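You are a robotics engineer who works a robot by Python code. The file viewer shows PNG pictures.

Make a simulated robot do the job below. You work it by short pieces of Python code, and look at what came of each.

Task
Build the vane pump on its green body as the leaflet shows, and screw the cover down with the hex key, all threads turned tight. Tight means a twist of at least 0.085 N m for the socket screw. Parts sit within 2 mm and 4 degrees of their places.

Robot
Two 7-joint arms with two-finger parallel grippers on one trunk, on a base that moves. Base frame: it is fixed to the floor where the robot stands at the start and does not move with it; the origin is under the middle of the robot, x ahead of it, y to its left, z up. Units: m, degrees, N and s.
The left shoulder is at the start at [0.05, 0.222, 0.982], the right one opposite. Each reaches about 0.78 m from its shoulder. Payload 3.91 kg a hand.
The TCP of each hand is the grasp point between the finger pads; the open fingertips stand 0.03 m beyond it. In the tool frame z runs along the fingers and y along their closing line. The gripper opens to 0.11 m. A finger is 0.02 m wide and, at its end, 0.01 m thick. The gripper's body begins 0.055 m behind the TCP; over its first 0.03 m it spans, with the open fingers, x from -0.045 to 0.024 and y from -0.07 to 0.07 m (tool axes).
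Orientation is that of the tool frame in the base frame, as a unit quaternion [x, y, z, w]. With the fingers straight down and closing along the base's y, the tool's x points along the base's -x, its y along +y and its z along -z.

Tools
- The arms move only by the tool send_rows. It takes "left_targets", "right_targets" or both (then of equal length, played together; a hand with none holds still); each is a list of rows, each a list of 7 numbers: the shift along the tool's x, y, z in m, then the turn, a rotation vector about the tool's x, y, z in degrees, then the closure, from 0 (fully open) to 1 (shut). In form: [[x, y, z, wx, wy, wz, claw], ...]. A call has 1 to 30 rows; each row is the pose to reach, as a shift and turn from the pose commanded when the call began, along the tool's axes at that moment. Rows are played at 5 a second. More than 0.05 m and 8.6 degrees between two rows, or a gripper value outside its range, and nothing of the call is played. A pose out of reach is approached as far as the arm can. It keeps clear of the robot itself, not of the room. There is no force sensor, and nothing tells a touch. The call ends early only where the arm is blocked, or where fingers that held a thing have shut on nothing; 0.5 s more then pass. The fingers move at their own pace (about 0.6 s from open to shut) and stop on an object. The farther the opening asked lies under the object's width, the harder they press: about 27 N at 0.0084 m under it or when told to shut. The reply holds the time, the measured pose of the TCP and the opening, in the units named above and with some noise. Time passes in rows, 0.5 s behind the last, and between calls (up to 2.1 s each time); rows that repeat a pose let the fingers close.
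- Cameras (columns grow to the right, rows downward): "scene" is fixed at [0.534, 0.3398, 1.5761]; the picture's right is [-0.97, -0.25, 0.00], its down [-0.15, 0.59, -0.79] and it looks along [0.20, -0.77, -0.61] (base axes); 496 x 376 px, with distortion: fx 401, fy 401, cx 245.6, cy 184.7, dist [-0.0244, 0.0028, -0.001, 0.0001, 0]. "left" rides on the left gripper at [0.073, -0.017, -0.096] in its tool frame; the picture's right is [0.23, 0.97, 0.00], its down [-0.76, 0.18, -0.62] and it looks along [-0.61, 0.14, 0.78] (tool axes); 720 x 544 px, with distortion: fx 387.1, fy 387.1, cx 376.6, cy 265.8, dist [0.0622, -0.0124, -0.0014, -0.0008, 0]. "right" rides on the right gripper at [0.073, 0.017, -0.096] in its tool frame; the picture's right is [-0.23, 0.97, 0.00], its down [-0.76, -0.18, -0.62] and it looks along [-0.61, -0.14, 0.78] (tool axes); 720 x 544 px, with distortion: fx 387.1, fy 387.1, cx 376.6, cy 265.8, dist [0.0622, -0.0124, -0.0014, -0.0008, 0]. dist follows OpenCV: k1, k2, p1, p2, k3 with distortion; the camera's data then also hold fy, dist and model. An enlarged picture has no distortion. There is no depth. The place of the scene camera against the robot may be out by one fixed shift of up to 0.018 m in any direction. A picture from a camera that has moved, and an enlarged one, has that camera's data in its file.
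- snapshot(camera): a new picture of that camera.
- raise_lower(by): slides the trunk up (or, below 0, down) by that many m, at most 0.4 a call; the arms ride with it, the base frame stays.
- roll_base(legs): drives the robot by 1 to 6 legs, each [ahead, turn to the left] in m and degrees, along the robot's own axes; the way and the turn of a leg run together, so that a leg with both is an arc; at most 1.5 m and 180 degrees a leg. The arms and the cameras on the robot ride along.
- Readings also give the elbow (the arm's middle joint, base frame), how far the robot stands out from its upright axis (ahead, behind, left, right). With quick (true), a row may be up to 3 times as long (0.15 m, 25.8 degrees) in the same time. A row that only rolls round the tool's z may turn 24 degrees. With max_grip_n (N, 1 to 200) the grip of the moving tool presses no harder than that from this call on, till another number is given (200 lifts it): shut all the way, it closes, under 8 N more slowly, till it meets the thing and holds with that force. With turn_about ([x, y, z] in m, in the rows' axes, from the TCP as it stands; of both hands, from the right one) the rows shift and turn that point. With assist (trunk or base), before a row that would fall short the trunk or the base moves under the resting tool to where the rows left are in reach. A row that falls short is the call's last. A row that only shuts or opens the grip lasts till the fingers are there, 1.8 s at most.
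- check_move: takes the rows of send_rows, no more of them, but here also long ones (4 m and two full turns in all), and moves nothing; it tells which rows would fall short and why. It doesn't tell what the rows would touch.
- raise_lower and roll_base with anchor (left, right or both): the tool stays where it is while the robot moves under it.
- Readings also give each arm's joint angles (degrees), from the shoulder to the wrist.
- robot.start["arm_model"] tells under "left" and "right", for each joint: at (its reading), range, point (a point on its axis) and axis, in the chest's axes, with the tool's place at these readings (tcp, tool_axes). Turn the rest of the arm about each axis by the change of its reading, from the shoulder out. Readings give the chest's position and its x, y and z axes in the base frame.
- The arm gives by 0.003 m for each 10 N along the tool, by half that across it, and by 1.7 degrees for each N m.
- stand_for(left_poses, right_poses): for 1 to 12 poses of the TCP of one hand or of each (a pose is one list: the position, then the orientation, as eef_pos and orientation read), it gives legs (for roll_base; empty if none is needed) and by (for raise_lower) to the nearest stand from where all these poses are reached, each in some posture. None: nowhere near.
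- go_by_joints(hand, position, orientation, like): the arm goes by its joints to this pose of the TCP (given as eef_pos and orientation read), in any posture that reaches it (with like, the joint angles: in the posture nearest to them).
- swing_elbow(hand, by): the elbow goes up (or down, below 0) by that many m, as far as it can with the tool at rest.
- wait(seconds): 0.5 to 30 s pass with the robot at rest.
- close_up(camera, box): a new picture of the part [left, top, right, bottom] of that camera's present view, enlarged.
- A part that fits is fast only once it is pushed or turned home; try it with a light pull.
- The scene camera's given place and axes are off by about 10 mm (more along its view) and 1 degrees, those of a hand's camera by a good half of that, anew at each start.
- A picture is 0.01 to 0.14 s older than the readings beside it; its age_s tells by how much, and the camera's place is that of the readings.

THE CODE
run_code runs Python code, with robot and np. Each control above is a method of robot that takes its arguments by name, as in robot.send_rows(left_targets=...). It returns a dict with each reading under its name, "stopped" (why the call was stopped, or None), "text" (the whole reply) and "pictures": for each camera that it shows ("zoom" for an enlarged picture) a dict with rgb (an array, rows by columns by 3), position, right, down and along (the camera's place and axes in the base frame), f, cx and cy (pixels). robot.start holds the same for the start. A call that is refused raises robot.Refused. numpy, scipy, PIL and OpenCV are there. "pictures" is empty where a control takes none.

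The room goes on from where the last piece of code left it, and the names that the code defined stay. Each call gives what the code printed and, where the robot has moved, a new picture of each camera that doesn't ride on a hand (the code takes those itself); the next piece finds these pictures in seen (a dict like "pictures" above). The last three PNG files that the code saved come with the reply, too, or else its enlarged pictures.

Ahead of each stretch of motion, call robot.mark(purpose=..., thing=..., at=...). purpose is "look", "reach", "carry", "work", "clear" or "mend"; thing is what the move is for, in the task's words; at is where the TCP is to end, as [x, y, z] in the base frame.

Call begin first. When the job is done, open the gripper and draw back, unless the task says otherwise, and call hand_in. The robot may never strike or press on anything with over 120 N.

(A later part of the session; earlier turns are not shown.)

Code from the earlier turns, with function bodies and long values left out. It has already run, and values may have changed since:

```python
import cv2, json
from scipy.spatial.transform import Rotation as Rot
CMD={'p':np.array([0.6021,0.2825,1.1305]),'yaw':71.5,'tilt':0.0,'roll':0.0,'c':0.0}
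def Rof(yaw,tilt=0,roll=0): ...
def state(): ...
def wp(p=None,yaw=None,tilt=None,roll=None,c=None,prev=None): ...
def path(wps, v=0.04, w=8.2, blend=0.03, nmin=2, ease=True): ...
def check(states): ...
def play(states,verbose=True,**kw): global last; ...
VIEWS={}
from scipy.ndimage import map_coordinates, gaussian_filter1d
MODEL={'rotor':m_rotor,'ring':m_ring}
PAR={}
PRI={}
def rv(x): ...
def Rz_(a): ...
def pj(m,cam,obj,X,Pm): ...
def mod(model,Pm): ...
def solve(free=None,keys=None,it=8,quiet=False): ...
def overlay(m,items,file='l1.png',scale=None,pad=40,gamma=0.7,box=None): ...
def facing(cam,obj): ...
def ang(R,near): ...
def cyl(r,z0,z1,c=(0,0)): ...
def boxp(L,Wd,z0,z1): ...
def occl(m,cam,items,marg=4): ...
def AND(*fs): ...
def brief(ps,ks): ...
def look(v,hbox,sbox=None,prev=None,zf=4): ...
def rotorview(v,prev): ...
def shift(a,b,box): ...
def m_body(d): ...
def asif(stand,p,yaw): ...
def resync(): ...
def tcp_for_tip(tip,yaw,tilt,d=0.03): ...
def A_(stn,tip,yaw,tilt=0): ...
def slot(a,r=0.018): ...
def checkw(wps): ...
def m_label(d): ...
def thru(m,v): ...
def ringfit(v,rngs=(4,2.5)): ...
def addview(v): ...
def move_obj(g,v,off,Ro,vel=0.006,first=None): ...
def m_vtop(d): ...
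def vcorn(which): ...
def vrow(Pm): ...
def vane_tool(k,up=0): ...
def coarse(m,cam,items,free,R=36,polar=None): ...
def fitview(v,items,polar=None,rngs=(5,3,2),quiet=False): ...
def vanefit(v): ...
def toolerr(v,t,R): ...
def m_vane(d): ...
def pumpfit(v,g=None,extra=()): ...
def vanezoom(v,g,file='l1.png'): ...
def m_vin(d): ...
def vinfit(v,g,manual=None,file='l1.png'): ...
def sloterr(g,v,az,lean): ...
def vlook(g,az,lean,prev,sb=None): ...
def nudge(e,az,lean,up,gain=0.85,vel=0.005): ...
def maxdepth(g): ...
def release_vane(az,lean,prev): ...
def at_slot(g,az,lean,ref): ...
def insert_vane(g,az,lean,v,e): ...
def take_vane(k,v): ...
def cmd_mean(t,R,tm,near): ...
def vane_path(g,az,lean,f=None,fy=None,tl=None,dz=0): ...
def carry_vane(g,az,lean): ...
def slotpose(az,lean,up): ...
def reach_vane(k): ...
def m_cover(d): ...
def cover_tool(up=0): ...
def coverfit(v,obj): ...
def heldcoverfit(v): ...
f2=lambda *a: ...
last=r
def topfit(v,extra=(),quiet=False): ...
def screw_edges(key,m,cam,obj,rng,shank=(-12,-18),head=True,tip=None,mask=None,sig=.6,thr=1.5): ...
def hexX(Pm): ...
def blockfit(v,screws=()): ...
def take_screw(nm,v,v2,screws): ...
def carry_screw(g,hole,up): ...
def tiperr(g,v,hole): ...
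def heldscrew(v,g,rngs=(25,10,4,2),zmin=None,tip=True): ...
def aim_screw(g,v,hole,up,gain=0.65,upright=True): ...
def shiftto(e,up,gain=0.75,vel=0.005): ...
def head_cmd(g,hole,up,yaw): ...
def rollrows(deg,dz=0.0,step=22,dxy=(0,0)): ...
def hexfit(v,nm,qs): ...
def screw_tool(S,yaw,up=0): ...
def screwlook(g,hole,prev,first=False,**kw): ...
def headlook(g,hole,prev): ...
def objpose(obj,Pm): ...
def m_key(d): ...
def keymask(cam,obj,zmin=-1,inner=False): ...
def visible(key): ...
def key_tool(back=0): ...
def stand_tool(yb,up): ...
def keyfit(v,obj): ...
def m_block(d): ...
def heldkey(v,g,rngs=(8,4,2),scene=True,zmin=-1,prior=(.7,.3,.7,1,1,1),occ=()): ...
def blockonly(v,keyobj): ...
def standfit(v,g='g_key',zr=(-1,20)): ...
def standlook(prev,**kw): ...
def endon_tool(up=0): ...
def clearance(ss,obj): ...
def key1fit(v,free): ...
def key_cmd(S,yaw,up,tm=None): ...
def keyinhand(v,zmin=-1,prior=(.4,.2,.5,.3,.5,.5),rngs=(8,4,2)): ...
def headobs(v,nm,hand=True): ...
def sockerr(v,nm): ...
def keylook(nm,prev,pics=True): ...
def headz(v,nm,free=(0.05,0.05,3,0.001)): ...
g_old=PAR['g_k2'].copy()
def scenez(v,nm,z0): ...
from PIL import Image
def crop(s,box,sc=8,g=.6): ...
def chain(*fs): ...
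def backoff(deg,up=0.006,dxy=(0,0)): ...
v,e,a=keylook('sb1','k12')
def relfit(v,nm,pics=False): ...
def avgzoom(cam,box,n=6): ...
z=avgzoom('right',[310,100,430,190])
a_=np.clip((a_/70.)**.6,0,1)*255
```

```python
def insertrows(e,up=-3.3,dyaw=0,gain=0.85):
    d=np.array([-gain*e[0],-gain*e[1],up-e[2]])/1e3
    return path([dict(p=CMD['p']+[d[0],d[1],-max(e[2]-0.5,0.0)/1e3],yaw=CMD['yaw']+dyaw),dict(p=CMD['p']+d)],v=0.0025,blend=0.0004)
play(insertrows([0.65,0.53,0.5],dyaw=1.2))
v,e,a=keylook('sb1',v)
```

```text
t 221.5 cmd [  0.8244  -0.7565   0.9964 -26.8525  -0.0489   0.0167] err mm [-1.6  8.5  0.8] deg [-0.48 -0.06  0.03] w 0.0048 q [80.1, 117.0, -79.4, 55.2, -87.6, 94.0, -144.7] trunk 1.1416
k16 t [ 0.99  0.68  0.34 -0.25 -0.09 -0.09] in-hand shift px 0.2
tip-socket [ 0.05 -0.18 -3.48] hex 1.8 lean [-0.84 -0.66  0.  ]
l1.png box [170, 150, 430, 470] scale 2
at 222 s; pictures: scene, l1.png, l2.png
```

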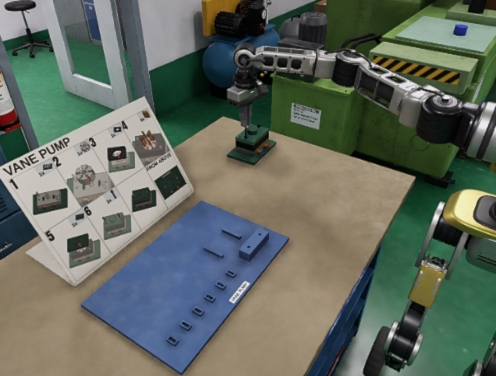

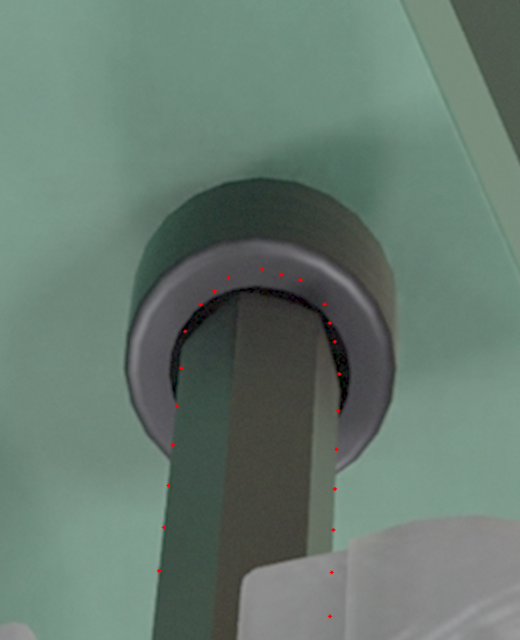

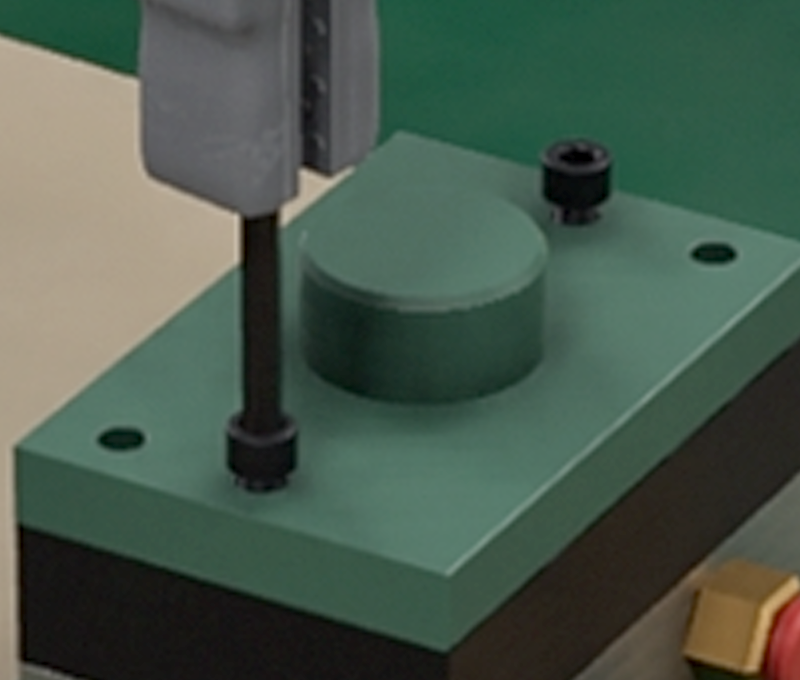

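```python
def strokeback(deg=305,up=0.0055,back=None):
    ss=chain(lambda:rollrows(deg,step=23.5)); t=check(ss); assert 'every row' in t,t
    r=play(ss)
    if r['right_gripper_width']>0.0053: print('WIDTH UP'); return False
    play(backoff(deg if back is None else back,up)); return True
def hover(nm,prev,pics=True):
    v,e,a=keylook(nm,prev,pics); keyinhand(v); e,a=relfit(v,nm,pics); print('scene z',scenez(v,nm,PAR[nm][2]))
    if pics:
        z=avgzoom('right',[310,100,430,190],3); a_=z['rgb'][215:370,215:375]; a_=np.clip((a_/70.)**.6,0,1)*255
        Image.fromarray(cv2.resize(a_.astype(np.uint8),None,fx=5,fy=5,interpolation=cv2.INTER_CUBIC)).save('l3.png')
    return v,e,a
if strokeback():
    PAR['sb1'][2]-=0.84; PAR['sb1'][3]=-26.3
    v,e,a=hover('sb1',v)
```

```text
t 224.9 cmd [   0.8244   -0.7565    0.9964 -331.8525   -0.0418   -0.0305] err mm [-2.2  9.5  0.1] deg [0.19 0.12 0.34] w 0.0048 q [82.4, 116.9, -80.0, 54.8, -88.8, 94.6, 159.7] trunk 1.1457
t 229.0 cmd [  0.8244  -0.7565   1.0019 -26.8525  -0.0489   0.0167] err mm [-2.4  9.  -0.2] deg [-0.28 -0.22  0.25] w 0.0048 q [82.0, 117.0, -79.5, 55.5, -89.2, 94.6, -144.6] trunk 1.1478
k17 t [ 1.15  1.46  0.   -0.16 -0.27  0.05] in-hand shift px 0.1
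tip-socket [0.43 0.71 2.52] hex 0.4 lean [-0.75 -0.84  0.  ]
l1.png box [170, 150, 430, 470] scale 2
g_k2 [ 0.18 -0.03 72.12  0.14 -0.11 -1.13] +- [0.06 0.03 0.15 0.12 0.24 0.45]
{'k17_hk': (23, 0.13), 'k17_shk': (29, 0.27)}
sb1 [ 821.83 -748.76  927.2   -26.3 ] +- [0.02 0.03 0.07 0.  ]
{'k17_hsb1': (23, 0.55), 'k17_shsb1': (25, 0.63)}
tip-socket [0.27 1.1  3.59] hex 0.9 lean [-0.43 -0.51  0.  ]
l1.png box [170, 150, 430, 470] scale 2
scene z (np.float64(927.27), np.float64(0.68))
at 229 s; pictures: scene, l2.png, l1.png, l3.png
```

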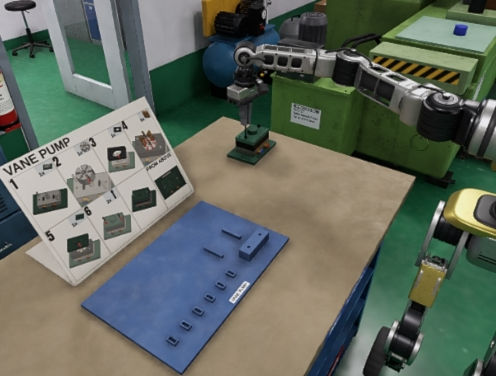

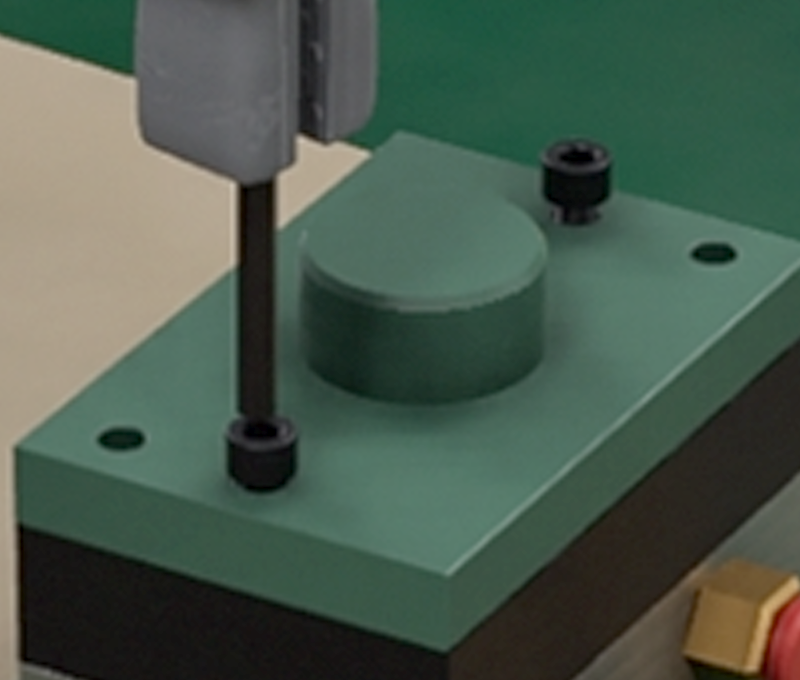

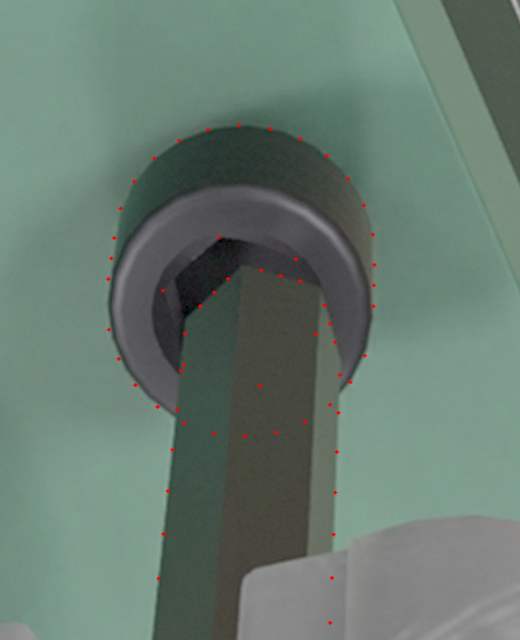

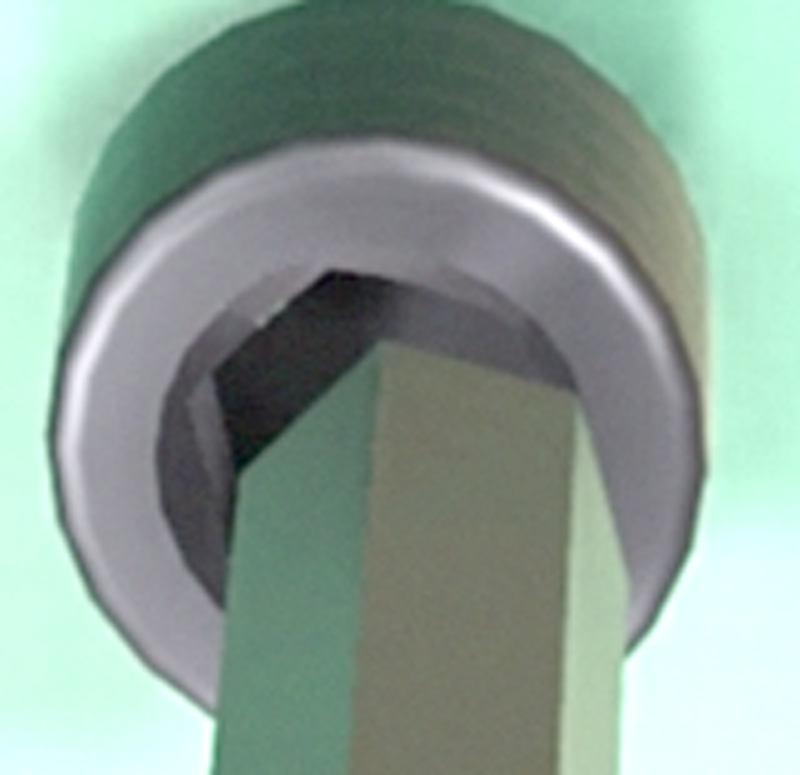

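```python
PAR['sb1'][2]=927.5
play(insertrows([0.37,0.98,3.2],dyaw=-0.3))
v,e,a=keylook('sb1',v)
```

```text
t 230.1 cmd [  0.8241  -0.7573   0.9954 -27.1525  -0.0489   0.0167] err mm [-2.   8.8  2.4] deg [-0.   -0.52  0.33] w 0.0048 q [82.5, 117.5, -80.7, 56.1, -88.8, 93.7, -144.4] trunk 1.1479
k18 t [ 0.52  0.9   2.26 -0.05 -0.46  0.13] in-hand shift px 0.1
tip-socket [-0.37 -0.42 -0.96] hex 0.6 lean [-0.33 -0.71  0.  ]
l1.png box [170, 150, 430, 470] scale 2
at 230 s; pictures: scene, l1.png, l2.png
```

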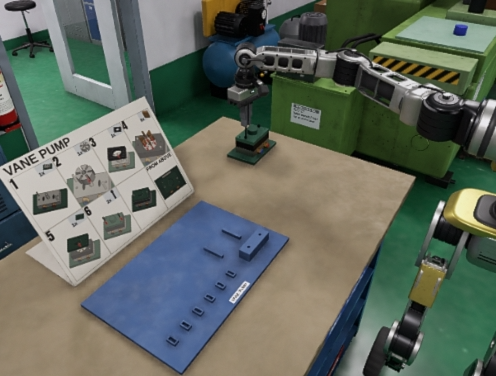

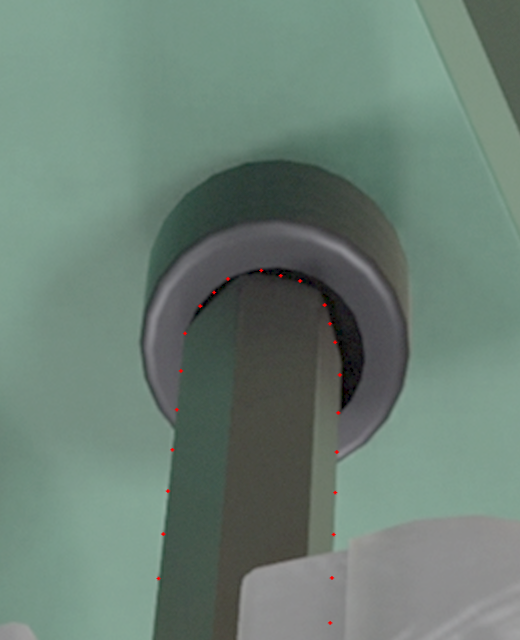

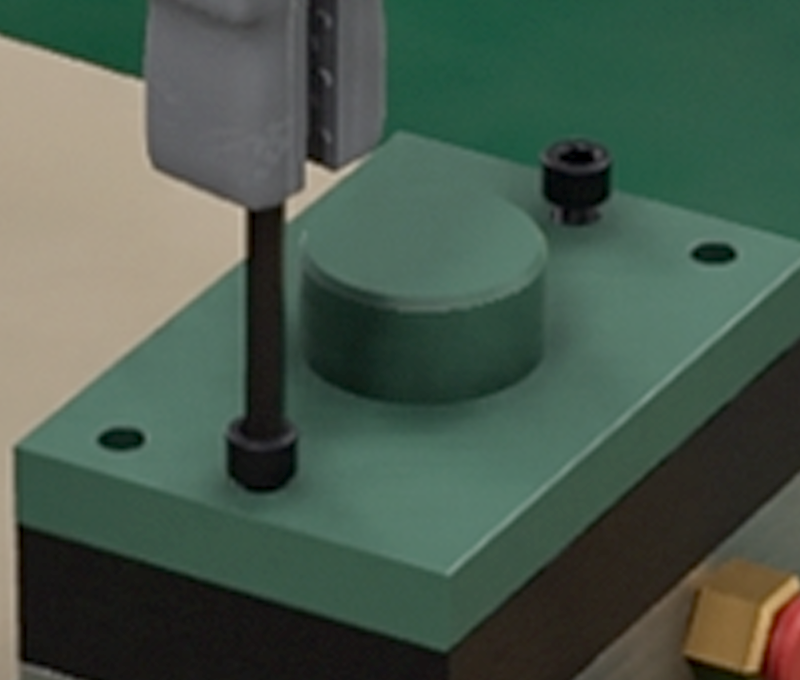

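```python
p0=CMD['p'].copy()
play([wp(p=p0+[0.0003,0.00035,0.0012]),wp(p=p0+[0.0004,0.0005,0.0008]),wp(p=p0+[0.0004,0.0005,0.0])])
v,e,a=keylook('sb1',v)
```

```text
t 230.8 cmd [  0.8245  -0.7568   0.9954 -27.1525  -0.0489   0.0167] err mm [-2.   8.3  2.3] deg [-0.03 -0.16  0.33] w 0.0048 q [82.4, 117.2, -80.6, 55.5, -88.7, 93.9, -144.7] trunk 1.1478
k19 t [ 0.44  0.35  2.22 -0.03 -0.21  0.13] in-hand shift px 0.7
tip-socket [-0.36 -0.43 -1.  ] hex 0.6 lean [-0.3  -0.46  0.  ]
l1.png box [170, 150, 430, 470] scale 2
at 231 s; pictures: scene, l1.png, l2.png
```

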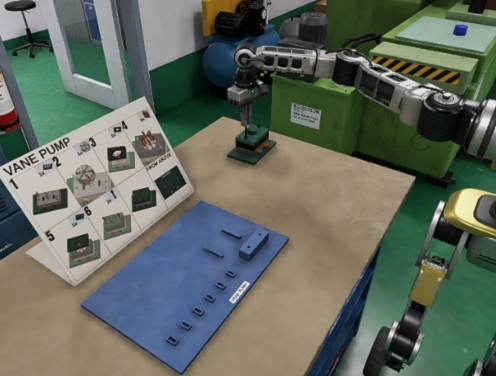

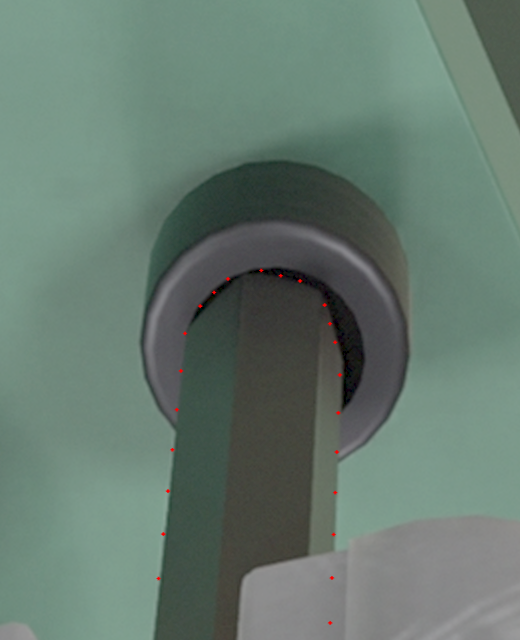

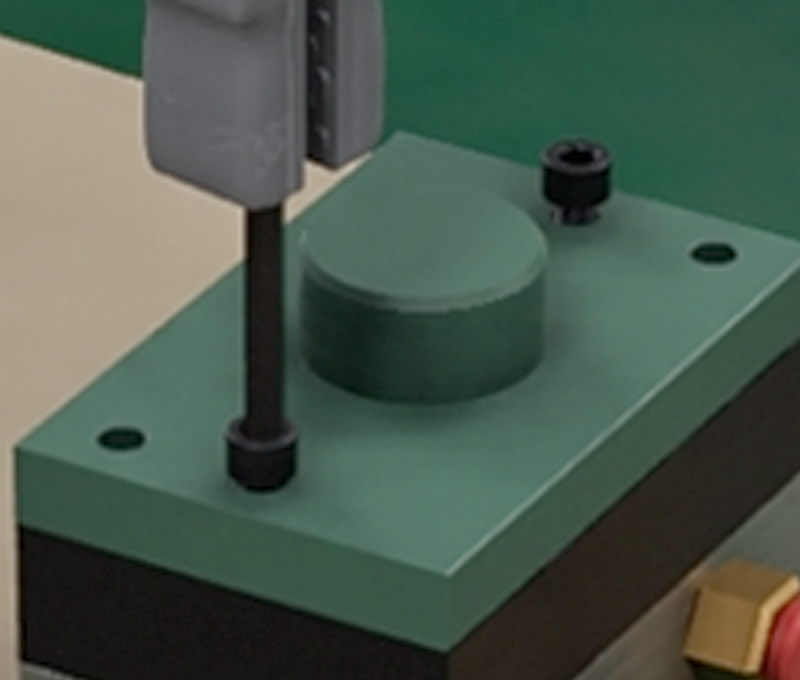

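```python
p0=CMD['p'].copy()
play([wp(p=p0+[0,0,0.0016]),wp(p=p0+[0,0,0.003])])
v,e,a=keylook('sb1',v); keyinhand(v); e,a=relfit(v,'sb1',True)
```

```text
t 231.4 cmd [  0.8245  -0.7568   0.9984 -27.1525  -0.0489   0.0167] err mm [-3.5  8.   0.3] deg [-0.26 -0.11  0.33] w 0.0048 q [82.1, 117.0, -80.4, 55.3, -88.7, 94.2, -144.7] trunk 1.1478
k20 t [ 0.47  0.16 -0.15 -0.11 -0.02  0.1 ] in-hand shift px 0.5
tip-socket [-0.58 -0.72 -0.38] hex 0.6 lean [-0.38 -0.27  0.  ]
l1.png box [170, 150, 430, 470] scale 2
g_k2 [ 0.14  0.   72.22  0.06  0.06 -1.49] +- [0.05 0.02 0.12 0.11 0.23 0.46]
{'k20_hk': (23, 0.11), 'k20_shk': (28, 0.21)}
sb1 [ 821.91 -748.81  927.    -26.3 ] +- [0.02 0.03 0.07 0.  ]
{'k20_hsb1': (24, 0.28), 'k20_shsb1': (24, 0.48)}
tip-socket [-0.66 -0.4   0.01] hex 1.0 lean [-0.24 -0.15  0.  ]
l1.png box [170, 150, 430, 470] scale 2
at 231 s; pictures: scene, l2.png, l1.png
```

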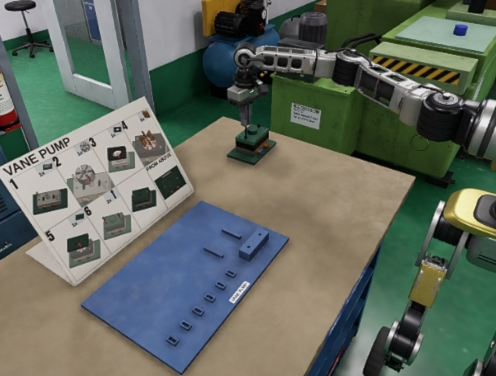

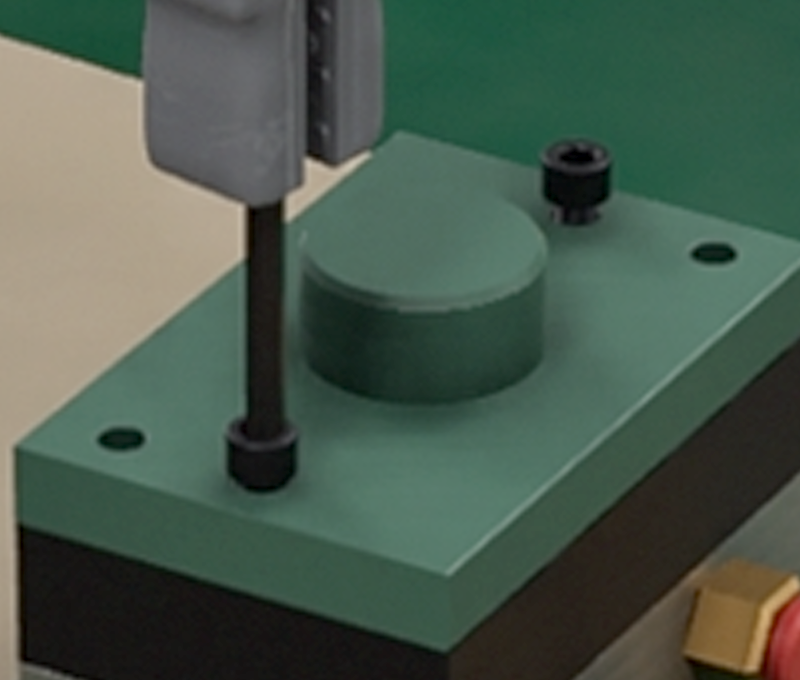

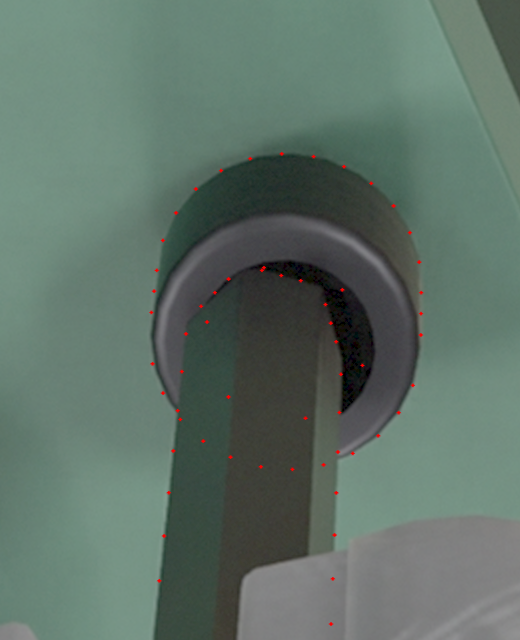

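```python
PAR['sb1'][2]=927.2
p0=CMD['p'].copy()
play([wp(p=p0+[0.0005,0.00045,0.0001]),wp(p=p0+[0.00062,0.00055,-0.0004]),wp(p=p0+[0.00062,0.00055,-0.0016]),wp(p=p0+[0.00062,0.00055,-0.0032])])
v,e,a=keylook('sb1',v)
```

```text
t 232.5 cmd [  0.8251  -0.7563   0.9952 -27.1525  -0.0489   0.0167] err mm [-2.7  9.3 -0.2] deg [-0.26 -0.11  0.33] w 0.0048 q [82.3, 116.8, -80.9, 55.1, -88.6, 93.9, -144.7] trunk 1.1478
k21 t [ 0.6   0.26  0.42 -0.16 -0.01  0.14] in-hand shift px 0.7
tip-socket [ 0.21 -0.13 -2.81] hex 1.0 lean [-0.29 -0.15  0.  ]
l1.png box [170, 150, 430, 470] scale 2
at 233 s; pictures: scene, l1.png, l2.png
```

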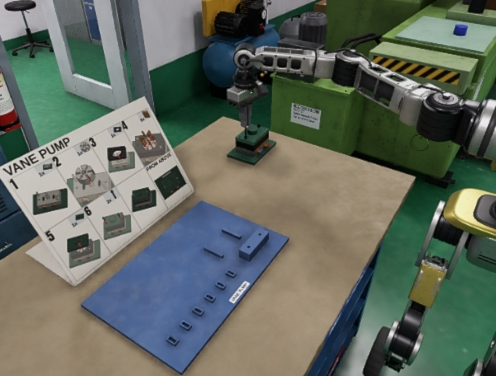

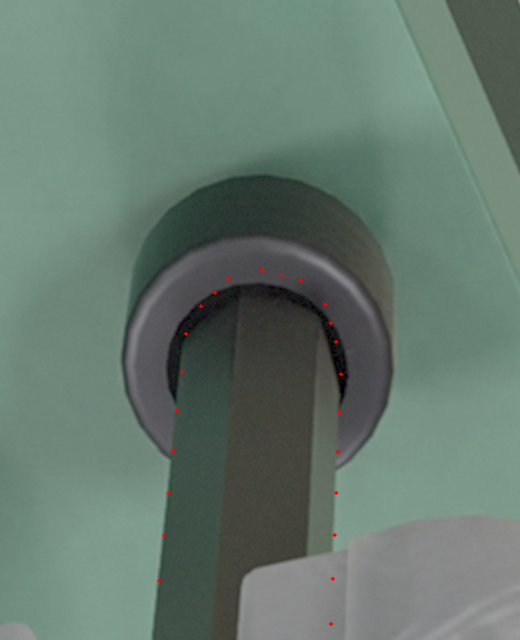

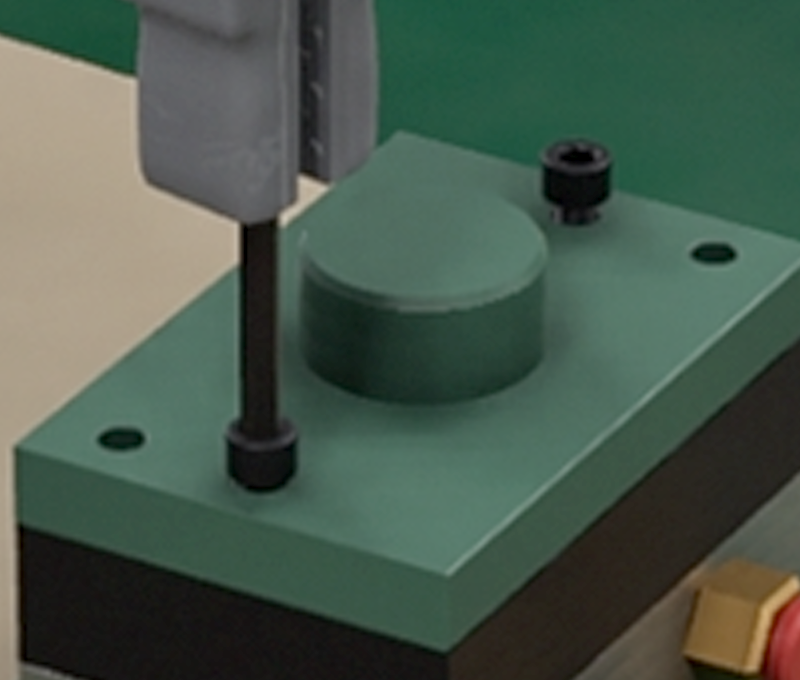

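```python
def prof(v,nm,s=None):
    s=VIEWS[v]['s'] if s is None else s; S=PAR[nm]; c=facing('scene',nm); R=Rz_(S[3]) if False else Rot.from_euler('z',S[3],degrees=True).as_matrix(); c=R@c; a0=np.arctan2(c[1],c[0])
    zs=np.arange(917,932,0.1); out=0
    for da in np.radians([-40,-25,-10,0,10,25,40]):
        X=np.c_[np.full(len(zs),4.6*np.cos(a0+da)),np.full(len(zs),4.6*np.sin(a0+da)),zs-S[2]]@R
        q=pj(s,'scene',nm,X,PAR); out=out+np.stack([map_coordinates(s['rgb'][...,k].astype(float),[q[:,1],q[:,0]],order=3) for k in range(3)],1)/7
    return zs,out
def rimz(v,nm,s=None):
    zs,p=prof(v,nm,s); g=p[:,2]+p[:,0]-0.8*p[:,1]; m=zs>924; i=np.argmax(np.where(m,g,-99)); w=np.clip(g[i-9:i+10]-g[i-9:i+10].min(),0,None)**2; return round(float((zs[i-9:i+10]*w).sum()/w.sum()),2)
for k in range(12,22): print(k,rimz('k%d'%k,'sb1'),rimz('k%d'%k,'sa1'))
print(PAR['cover1'])
Image.fromarray(np.hstack([crop(VIEWS[k]['s'],[175,200,220,245],10,.45) for k in ('k12','k15','k17')])).save('l3.png')
```

```text
12 929.49 929.37
13 929.41 929.37
14 928.67 929.38
15 928.72 929.33
16 928.7 929.36
17 927.96 929.35
18 927.88 929.36
19 927.89 929.36
20 927.89 929.35
21 927.89 929.37
[ 809.511  -790.0617  919.6659 -106.5169]
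at 233 s; pictures: l3.png
```

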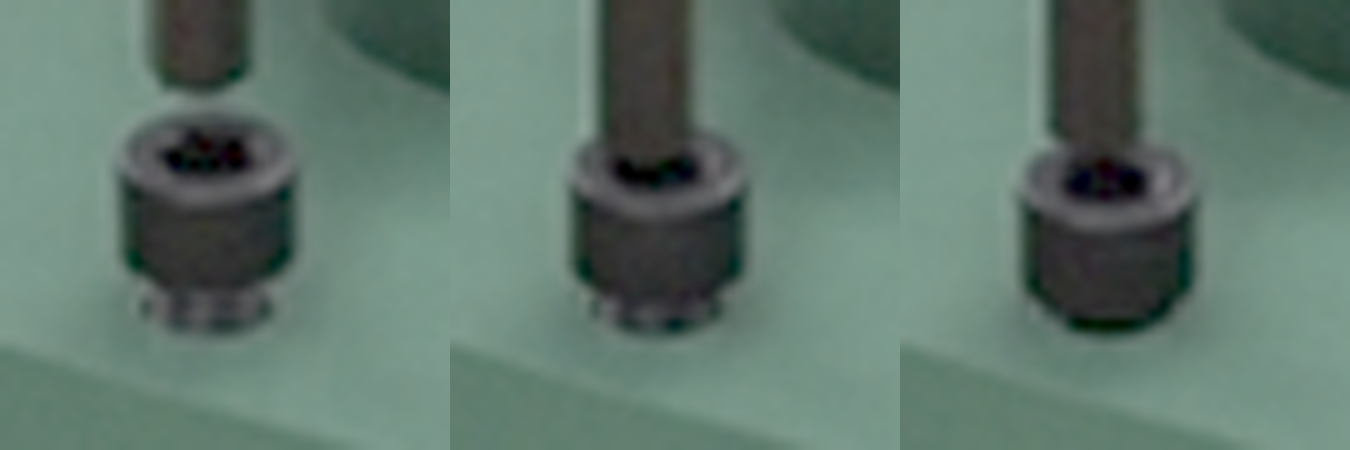

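```python
ss=rollrows(305,dz=-0.0005,step=23.5); r=play(ss)
play(backoff(305,0.005,dxy=(-0.0003,0)))
PAR['sb1'][2]=926.6
v,e,a=hover('sb1',v); print(rimz(v,'sb1'))
```

```text
t 236.1 cmd [   0.8251   -0.7563    0.9947 -332.1525   -0.0418   -0.0305] err mm [-3.2  8.4  1.5] deg [-0.12 -0.08  0.39] w 0.0048 q [80.3, 117.2, -81.3, 55.3, -86.5, 92.5, 160.2] trunk 1.148
t 240.4 cmd [  0.8248  -0.7563   0.9997 -27.1525  -0.0489   0.0167] err mm [-2.6  7.7  0.1] deg [ 0.22 -0.1   0.08] w 0.0048 q [81.7, 117.0, -80.2, 55.1, -88.2, 94.0, -144.6] trunk 1.1481
k22 t [ 0.71  0.1  -0.27  0.21 -0.11 -0.16] in-hand shift px 0.6
tip-socket [0.13 0.17 1.61] hex 0.7 lean [ 0.08 -0.24  0.  ]
l1.png box [170, 150, 430, 470] scale 2
g_k2 [-0.34 -0.2  73.64  0.32 -0.73 -1.83] +- [0.05 0.03 0.12 0.11 0.23 0.46]
{'k22_hk': (24, 0.31), 'k22_shk': (29, 0.29)}
sb1 [ 821.73 -748.65  926.72  -26.3 ] +- [0.02 0.03 0.07 0.  ]
{'k22_hsb1': (23, 0.72), 'k22_shsb1': (23, 0.22)}
tip-socket [ 0.51 -0.08 -0.01] hex 1.1 lean [-0.53 -0.84  0.  ]
l1.png box [170, 150, 430, 470] scale 2
scene z (np.float64(926.85), np.float64(0.19))
927.02
at 240 s; pictures: scene, l2.png, l1.png, l3.png
```

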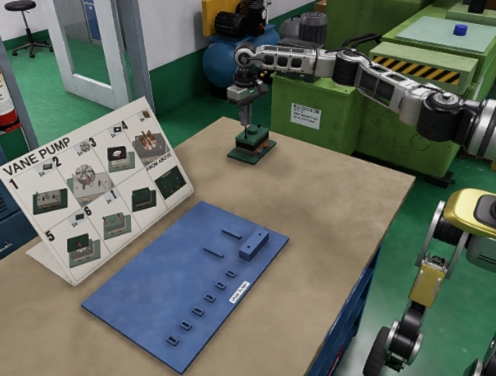

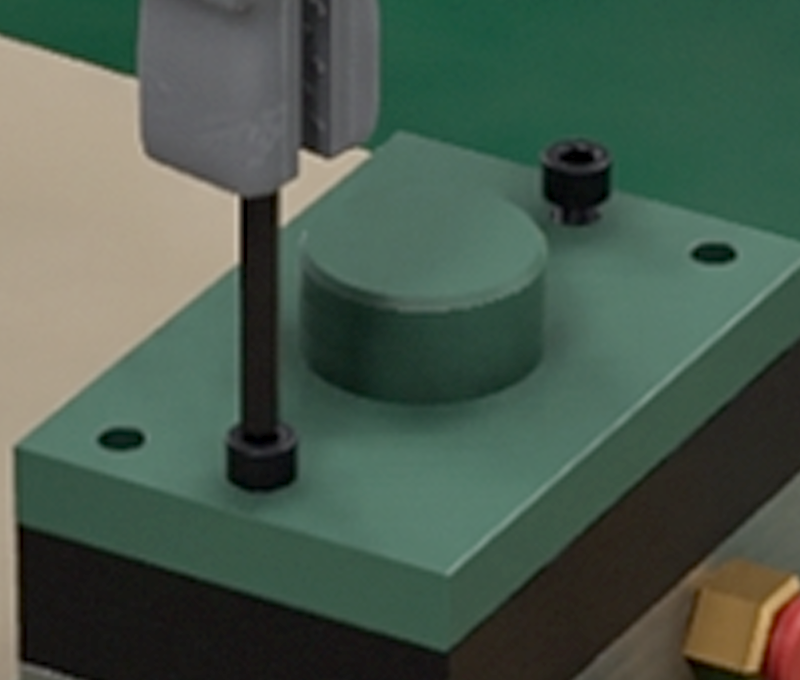

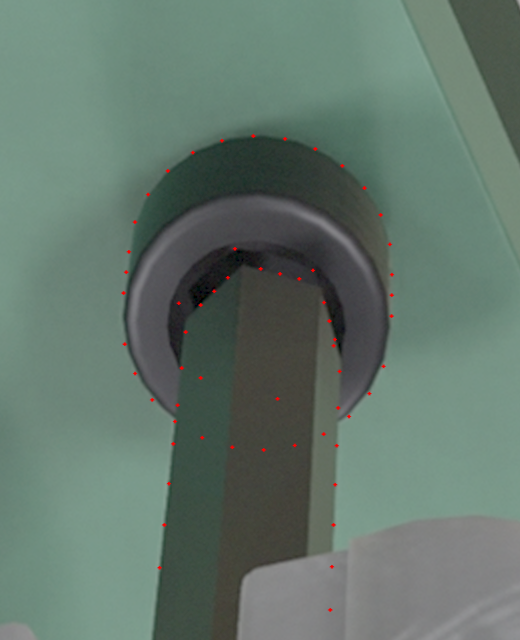

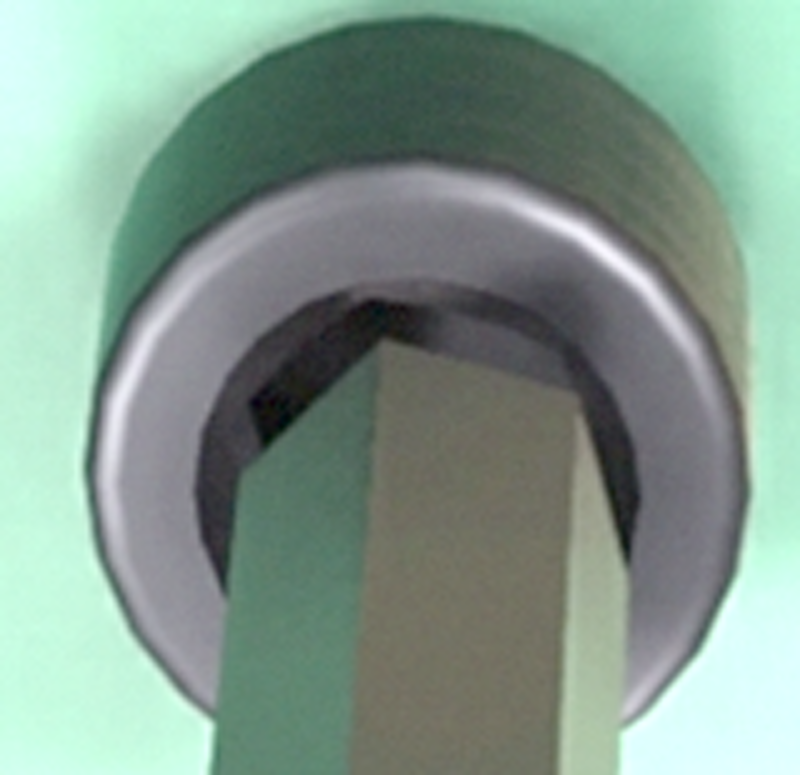

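```python
GK=np.array([0.16,-0.02,72.15,0.1,0.0,-0.8]); PAR['g_k2'][:]=GK
e,a=sockerr(v,'sb1')
def hover(nm,prev,pics=True):
    v,e,a=keylook(nm,prev,pics); e2,a=relfit(v,nm,pics); print('rim z',rimz(v,nm))
    if pics:
        z=avgzoom('right',[310,100,430,190],3); a_=z['rgb'][215:370,215:375]; a_=np.clip((a_/70.)**.6,0,1)*255
        Image.fromarray(cv2.resize(a_.astype(np.uint8),None,fx=5,fy=5,interpolation=cv2.INTER_CUBIC)).save('l3.png')
    return v,(e+e2)/2,a
play(insertrows([0.12,0.2,1.5],up=-3.7,gain=0.6))
v,e,a=keylook('sb1',v)
```

```text
tip-socket [0.09 0.14 1.48] hex 0.0 lean [-0.02 -0.28  0.  ]
t 241.5 cmd [  0.8248  -0.7564   0.9945 -27.1525  -0.0489   0.0167] err mm [-2.8  6.9 -0.2] deg [ 0.1  -0.08  0.19] w 0.0048 q [82.0, 117.1, -81.2, 55.2, -87.9, 93.4, -144.6] trunk 1.1481
k23 t [ 0.78  0.08  0.69  0.17 -0.1  -0.11] in-hand shift px 0.5
tip-socket [ 0.1  -0.03 -2.68] hex 0.1 lean [-0.02 -0.27  0.  ]
l1.png box [170, 150, 430, 470] scale 2
at 241 s; pictures: scene, l1.png, l2.png
```

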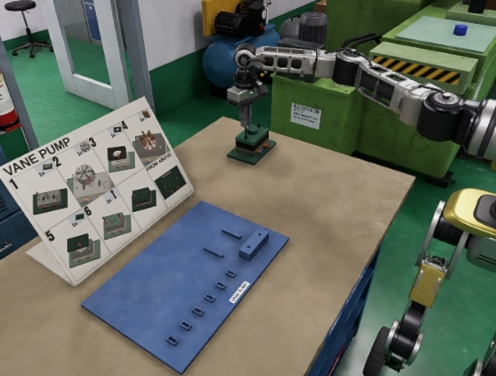

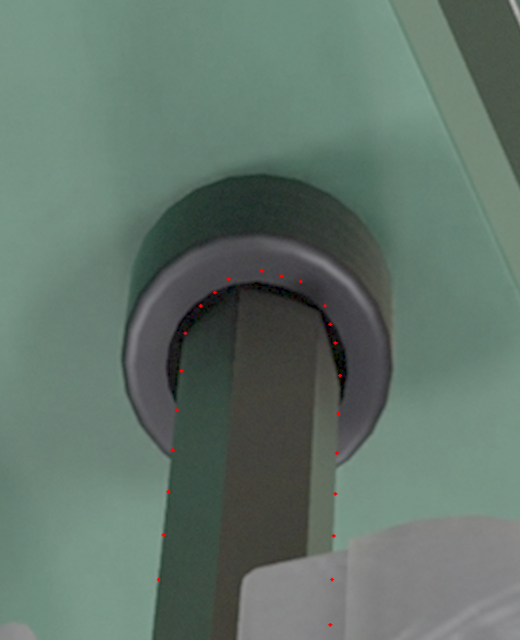

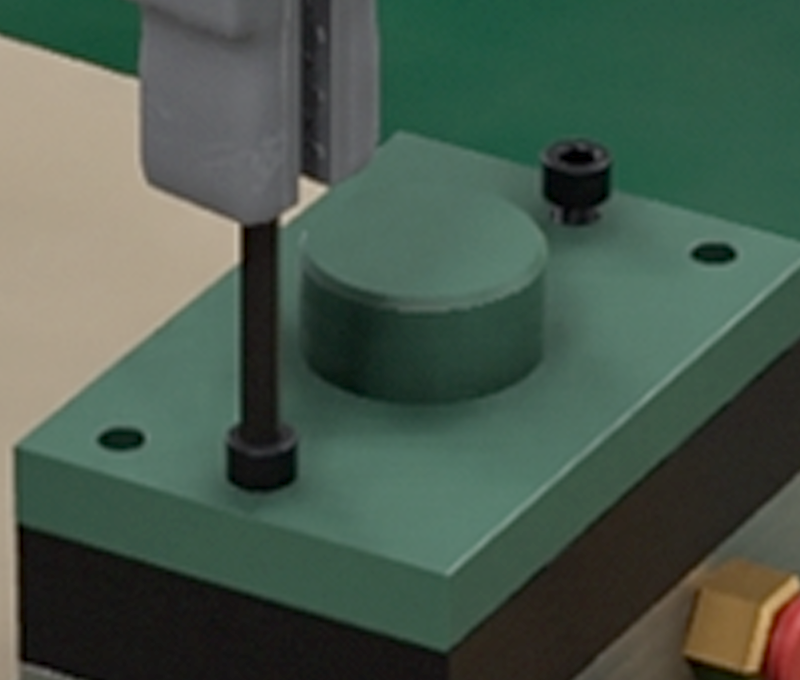

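```python
def keyprof():
    z=robot.close_up(camera='right',box=[310,100,430,190])['pictures']['zoom']; a=z['rgb'].astype(float)
    ys=np.arange(392,422); xs=np.arange(235,355,0.25)
    return xs,np.mean([np.stack([map_coordinates(a[...,k],[np.full(len(xs),y),xs-(y-405)*(0.075-0.055*(xs-255)/85)],order=1) for k in range(3)],1) for y in ys],0)
def keyedges():
    xs,p=keyprof(); g=np.linalg.norm(gaussian_filter1d(np.sqrt(p),3,axis=0,order=1),axis=1)
    from scipy.signal import find_peaks
    i,_=find_peaks(g,height=0.035); return [round(float(xs[k]),1) for k in i]
def scenepump():
    return robot.close_up(camera='scene',box=[213,110,295,172])['pictures']['zoom']['rgb'].astype(np.float32).mean(2)
SP0=np.mean([scenepump() for _ in range(4)],0)
def pumpshift():
    a=scenepump(); out=[]
    for (x0,y0,x1,y1) in PATCH:
        A=cv2.GaussianBlur(SP0,(0,0),1.5)[y0:y1,x0:x1]; B=cv2.GaussianBlur(a,(0,0),1.5)[y0:y1,x0:x1]
        try: _,M=cv2.findTransformECC(A,B,np.eye(2,3,dtype=np.float32),cv2.MOTION_TRANSLATION,(3,60,1e-5),None,1); out+=list(M[:,2]*0.53)
        except cv2.error: out+=[9,9]
    return np.round(out,2)
PATCH=[(70,240,130,300),(220,300,290,350),(340,170,400,230)]
im=np.dstack([SP0]*3).astype(np.uint8).copy()
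for b in PATCH: cv2.rectangle(im,b[:2],b[2:],(255,0,0))
Image.fromarray(im).save('l3.png')
print(pumpshift(),keyedges())
r=play(rollrows(170,dz=-0.001,step=23.5)); print(pumpshift(),keyedges())
v,e,a=keylook('sb1',v); print(rimz(v,'sb1'))
```

```text
[-0. -0.  0.  0. -0.  0.] [252.5, 280.8, 324.2, 336.8]
t 243.8 cmd [   0.8248   -0.7564    0.9935 -197.1525    0.0511   -0.008 ] err mm [-3.1  7.4 -0.1] deg [-0.02 -0.16  0.36] w 0.0048 q [77.9, 117.3, -80.6, 55.1, -84.7, 92.1, 25.0] trunk 1.1431
[ 0.01 -0.02  0.01 -0.01 -0.02  0.02] [252.5, 281.0, 324.5, 337.0]
k24 t [ 0.44  0.3  -0.13  0.03  0.2   0.24] in-hand shift px 0.4
tip-socket [-0.3  -0.07 -4.5 ] hex 10.4 lean [ 0.19  0.4  -0.  ]
l1.png box [170, 150, 430, 470] scale 2
926.57
at 244 s; pictures: scene, l3.png, l1.png, l2.png
```

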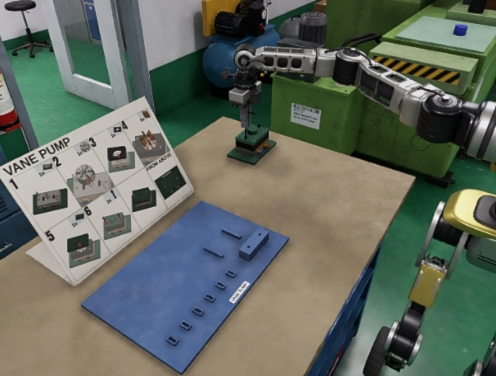

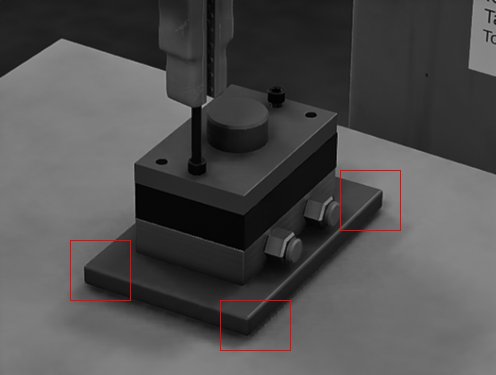

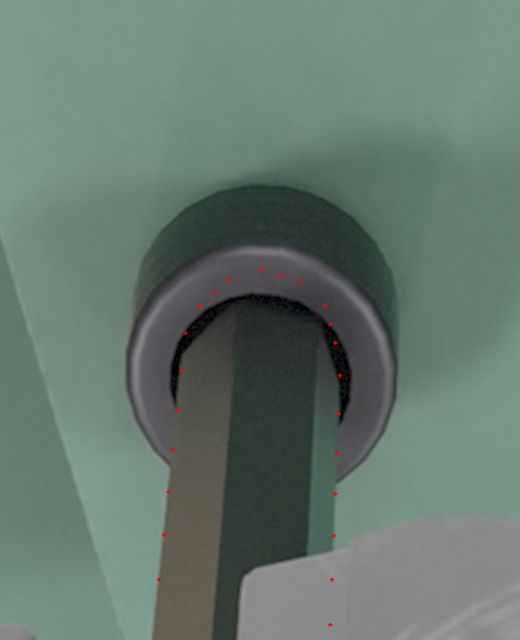

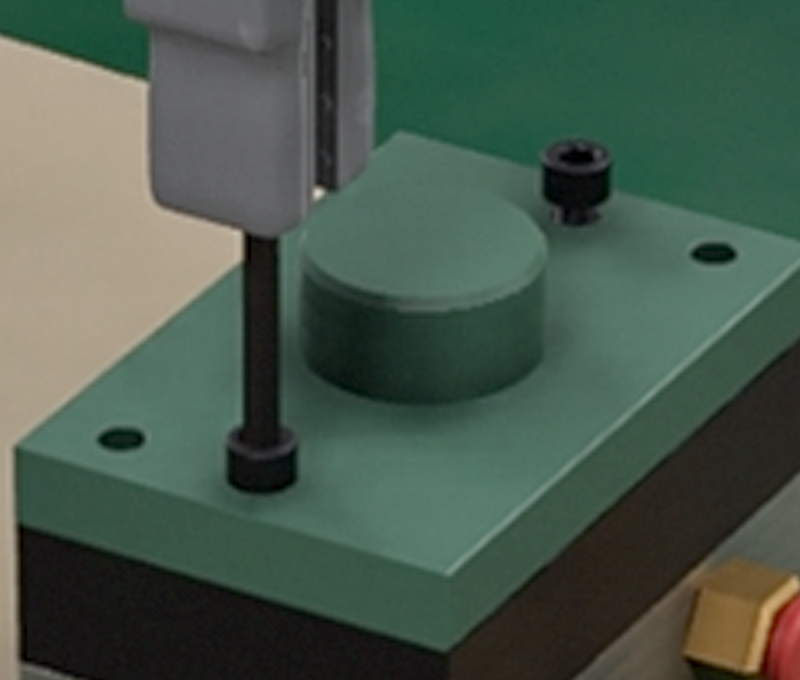

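```python
def turnstep(deg):
    s0=state(); R=(Rof(*s0[3:6])*Rot.from_euler('z',deg,degrees=True)).as_matrix(); s=s0.copy(); s[3:6]=ang(R,s0[3]-deg); return play([s],verbose=False)
def mon(r):
    ps=pumpshift(); ke=keyedges(); mid=[k for k in ke if 262<k<302]; tw=(mid[0]-281)/0.7 if len(mid)==1 else np.nan
    print('t',r['time'],'yaw',round(CMD['yaw'],1),'w',r['right_gripper_width'],'J7',r['right_joint angles'][6] if 'right_joint angles' in r else '', 'pump',ps,'edges',ke)
    return r['right_gripper_width']>0.0051 or np.abs(ps).max()>0.25 or abs(tw)>2.0
def creep(yend,step=20):
    while CMD['yaw']-step>=yend-0.5:
        if mon(turnstep(step)): print('LOAD'); return True
    return False
print([k for k in last if 'joint' in k])
creep(-332.2,19.3)
```

```text
['left_joint angles', 'right_joint angles', "right joints allow a turn about the tool's z of"]
t 244.3 yaw -216.5 w 0.0048 J7 44.2 pump [ 0.01 -0.01 -0.    0.   -0.04  0.04] edges [246.8, 252.8, 281.0, 324.5, 337.0]
t 245.0 yaw -235.8 w 0.0048 J7 63.8 pump [ 0.01 -0.01 -0.    0.01 -0.03  0.03] edges [252.8, 281.0, 324.2, 337.0]
t 245.6 yaw -255.1 w 0.0048 J7 82.8 pump [ 0.01 -0.01  0.01  0.01 -0.02  0.01] edges [252.8, 281.0, 324.2, 336.8]
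t 246.1 yaw -274.4 w 0.0048 J7 102.0 pump [ 0.01 -0.01  0.   -0.01 -0.06  0.06] edges [252.5, 280.8, 324.2, 336.8]
t 246.8 yaw -293.7 w 0.0048 J7 121.5 pump [ 0.   -0.01  0.01 -0.   -0.07  0.08] edges [252.5, 280.8, 324.2, 327.5, 337.0]
t 247.3 yaw -313.0 w 0.0048 J7 141.0 pump [-0.   -0.01  0.01  0.   -0.07  0.06] edges [252.5, 280.8, 324.2, 337.0]
t 248.0 yaw -332.3 w 0.0048 J7 160.1 pump [ 0.01 -0.01  0.01  0.   -0.07  0.07] edges [252.5, 280.8, 324.2, 337.0]
at 248 s; pictures: scene, 1973_zoom.png, 1975_zoom.png, 1976_zoom.png
```

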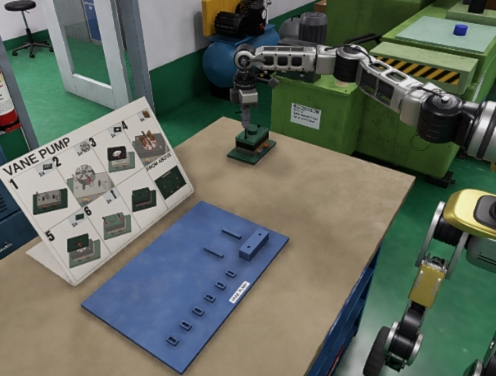

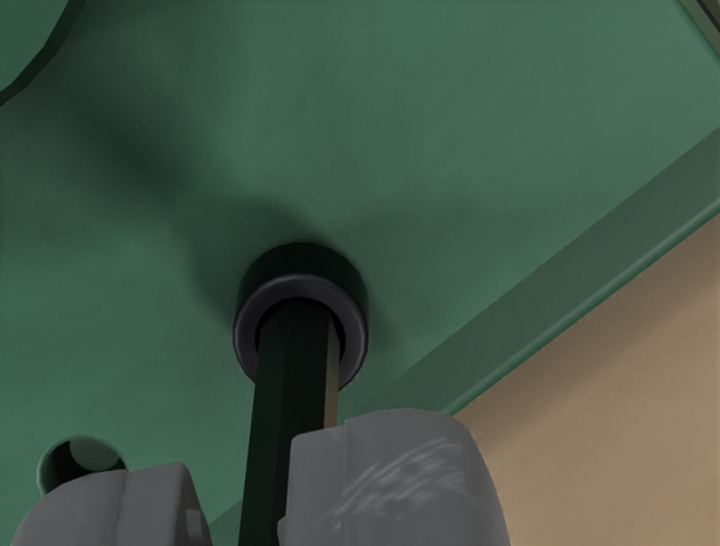

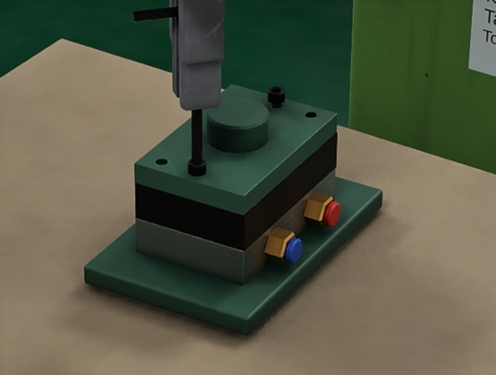

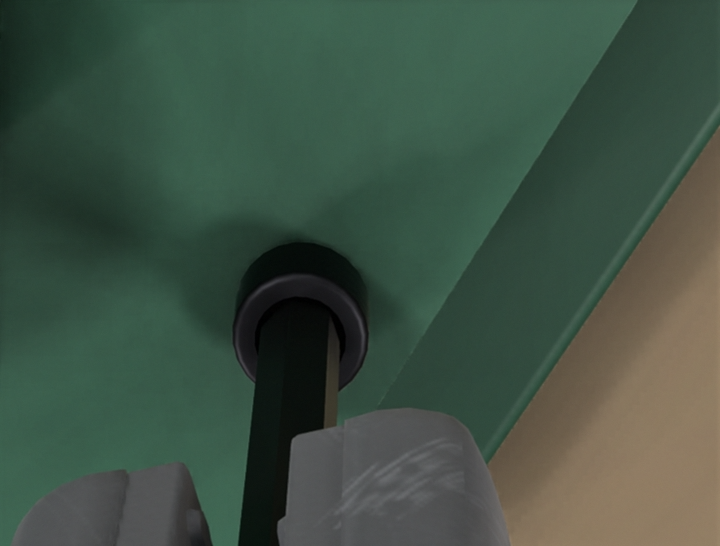

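```python
play(backoff(245,0.0055))
PAR['sb1'][2]=925.85; PAR['sb1'][3]=-86.5
v,e,a=hover('sb1','k22')
```

```text
t 251.5 cmd [  0.8248  -0.7564   0.999  -87.2525  -0.0099   0.0508] err mm [-3.3  8.   1.1] deg [ 0.08 -0.13  0.41] w 0.0048 q [80.1, 117.3, -79.7, 55.3, -86.9, 93.5, -84.8] trunk 1.145
k25 t [ 0.64 -0.13  0.07  0.16 -0.07  0.15] in-hand shift px 0.4
tip-socket [ 0.04 -0.15  2.07] hex 0.4 lean [-0.09  0.02  0.  ]
l1.png box [170, 150, 430, 470] scale 2
sb1 [ 821.71 -748.69  925.94  -86.5 ] +- [0.01 0.03 0.07 0.  ]
{'k25_hsb1': (24, 0.72), 'k25_shsb1': (24, 0.2)}
tip-socket [0.11 0.05 1.98] hex 0.4 lean [-0.09  0.02  0.  ]
l1.png box [170, 150, 430, 470] scale 2
rim z 926.3
at 252 s; pictures: scene, l2.png, l1.png, l3.png
```

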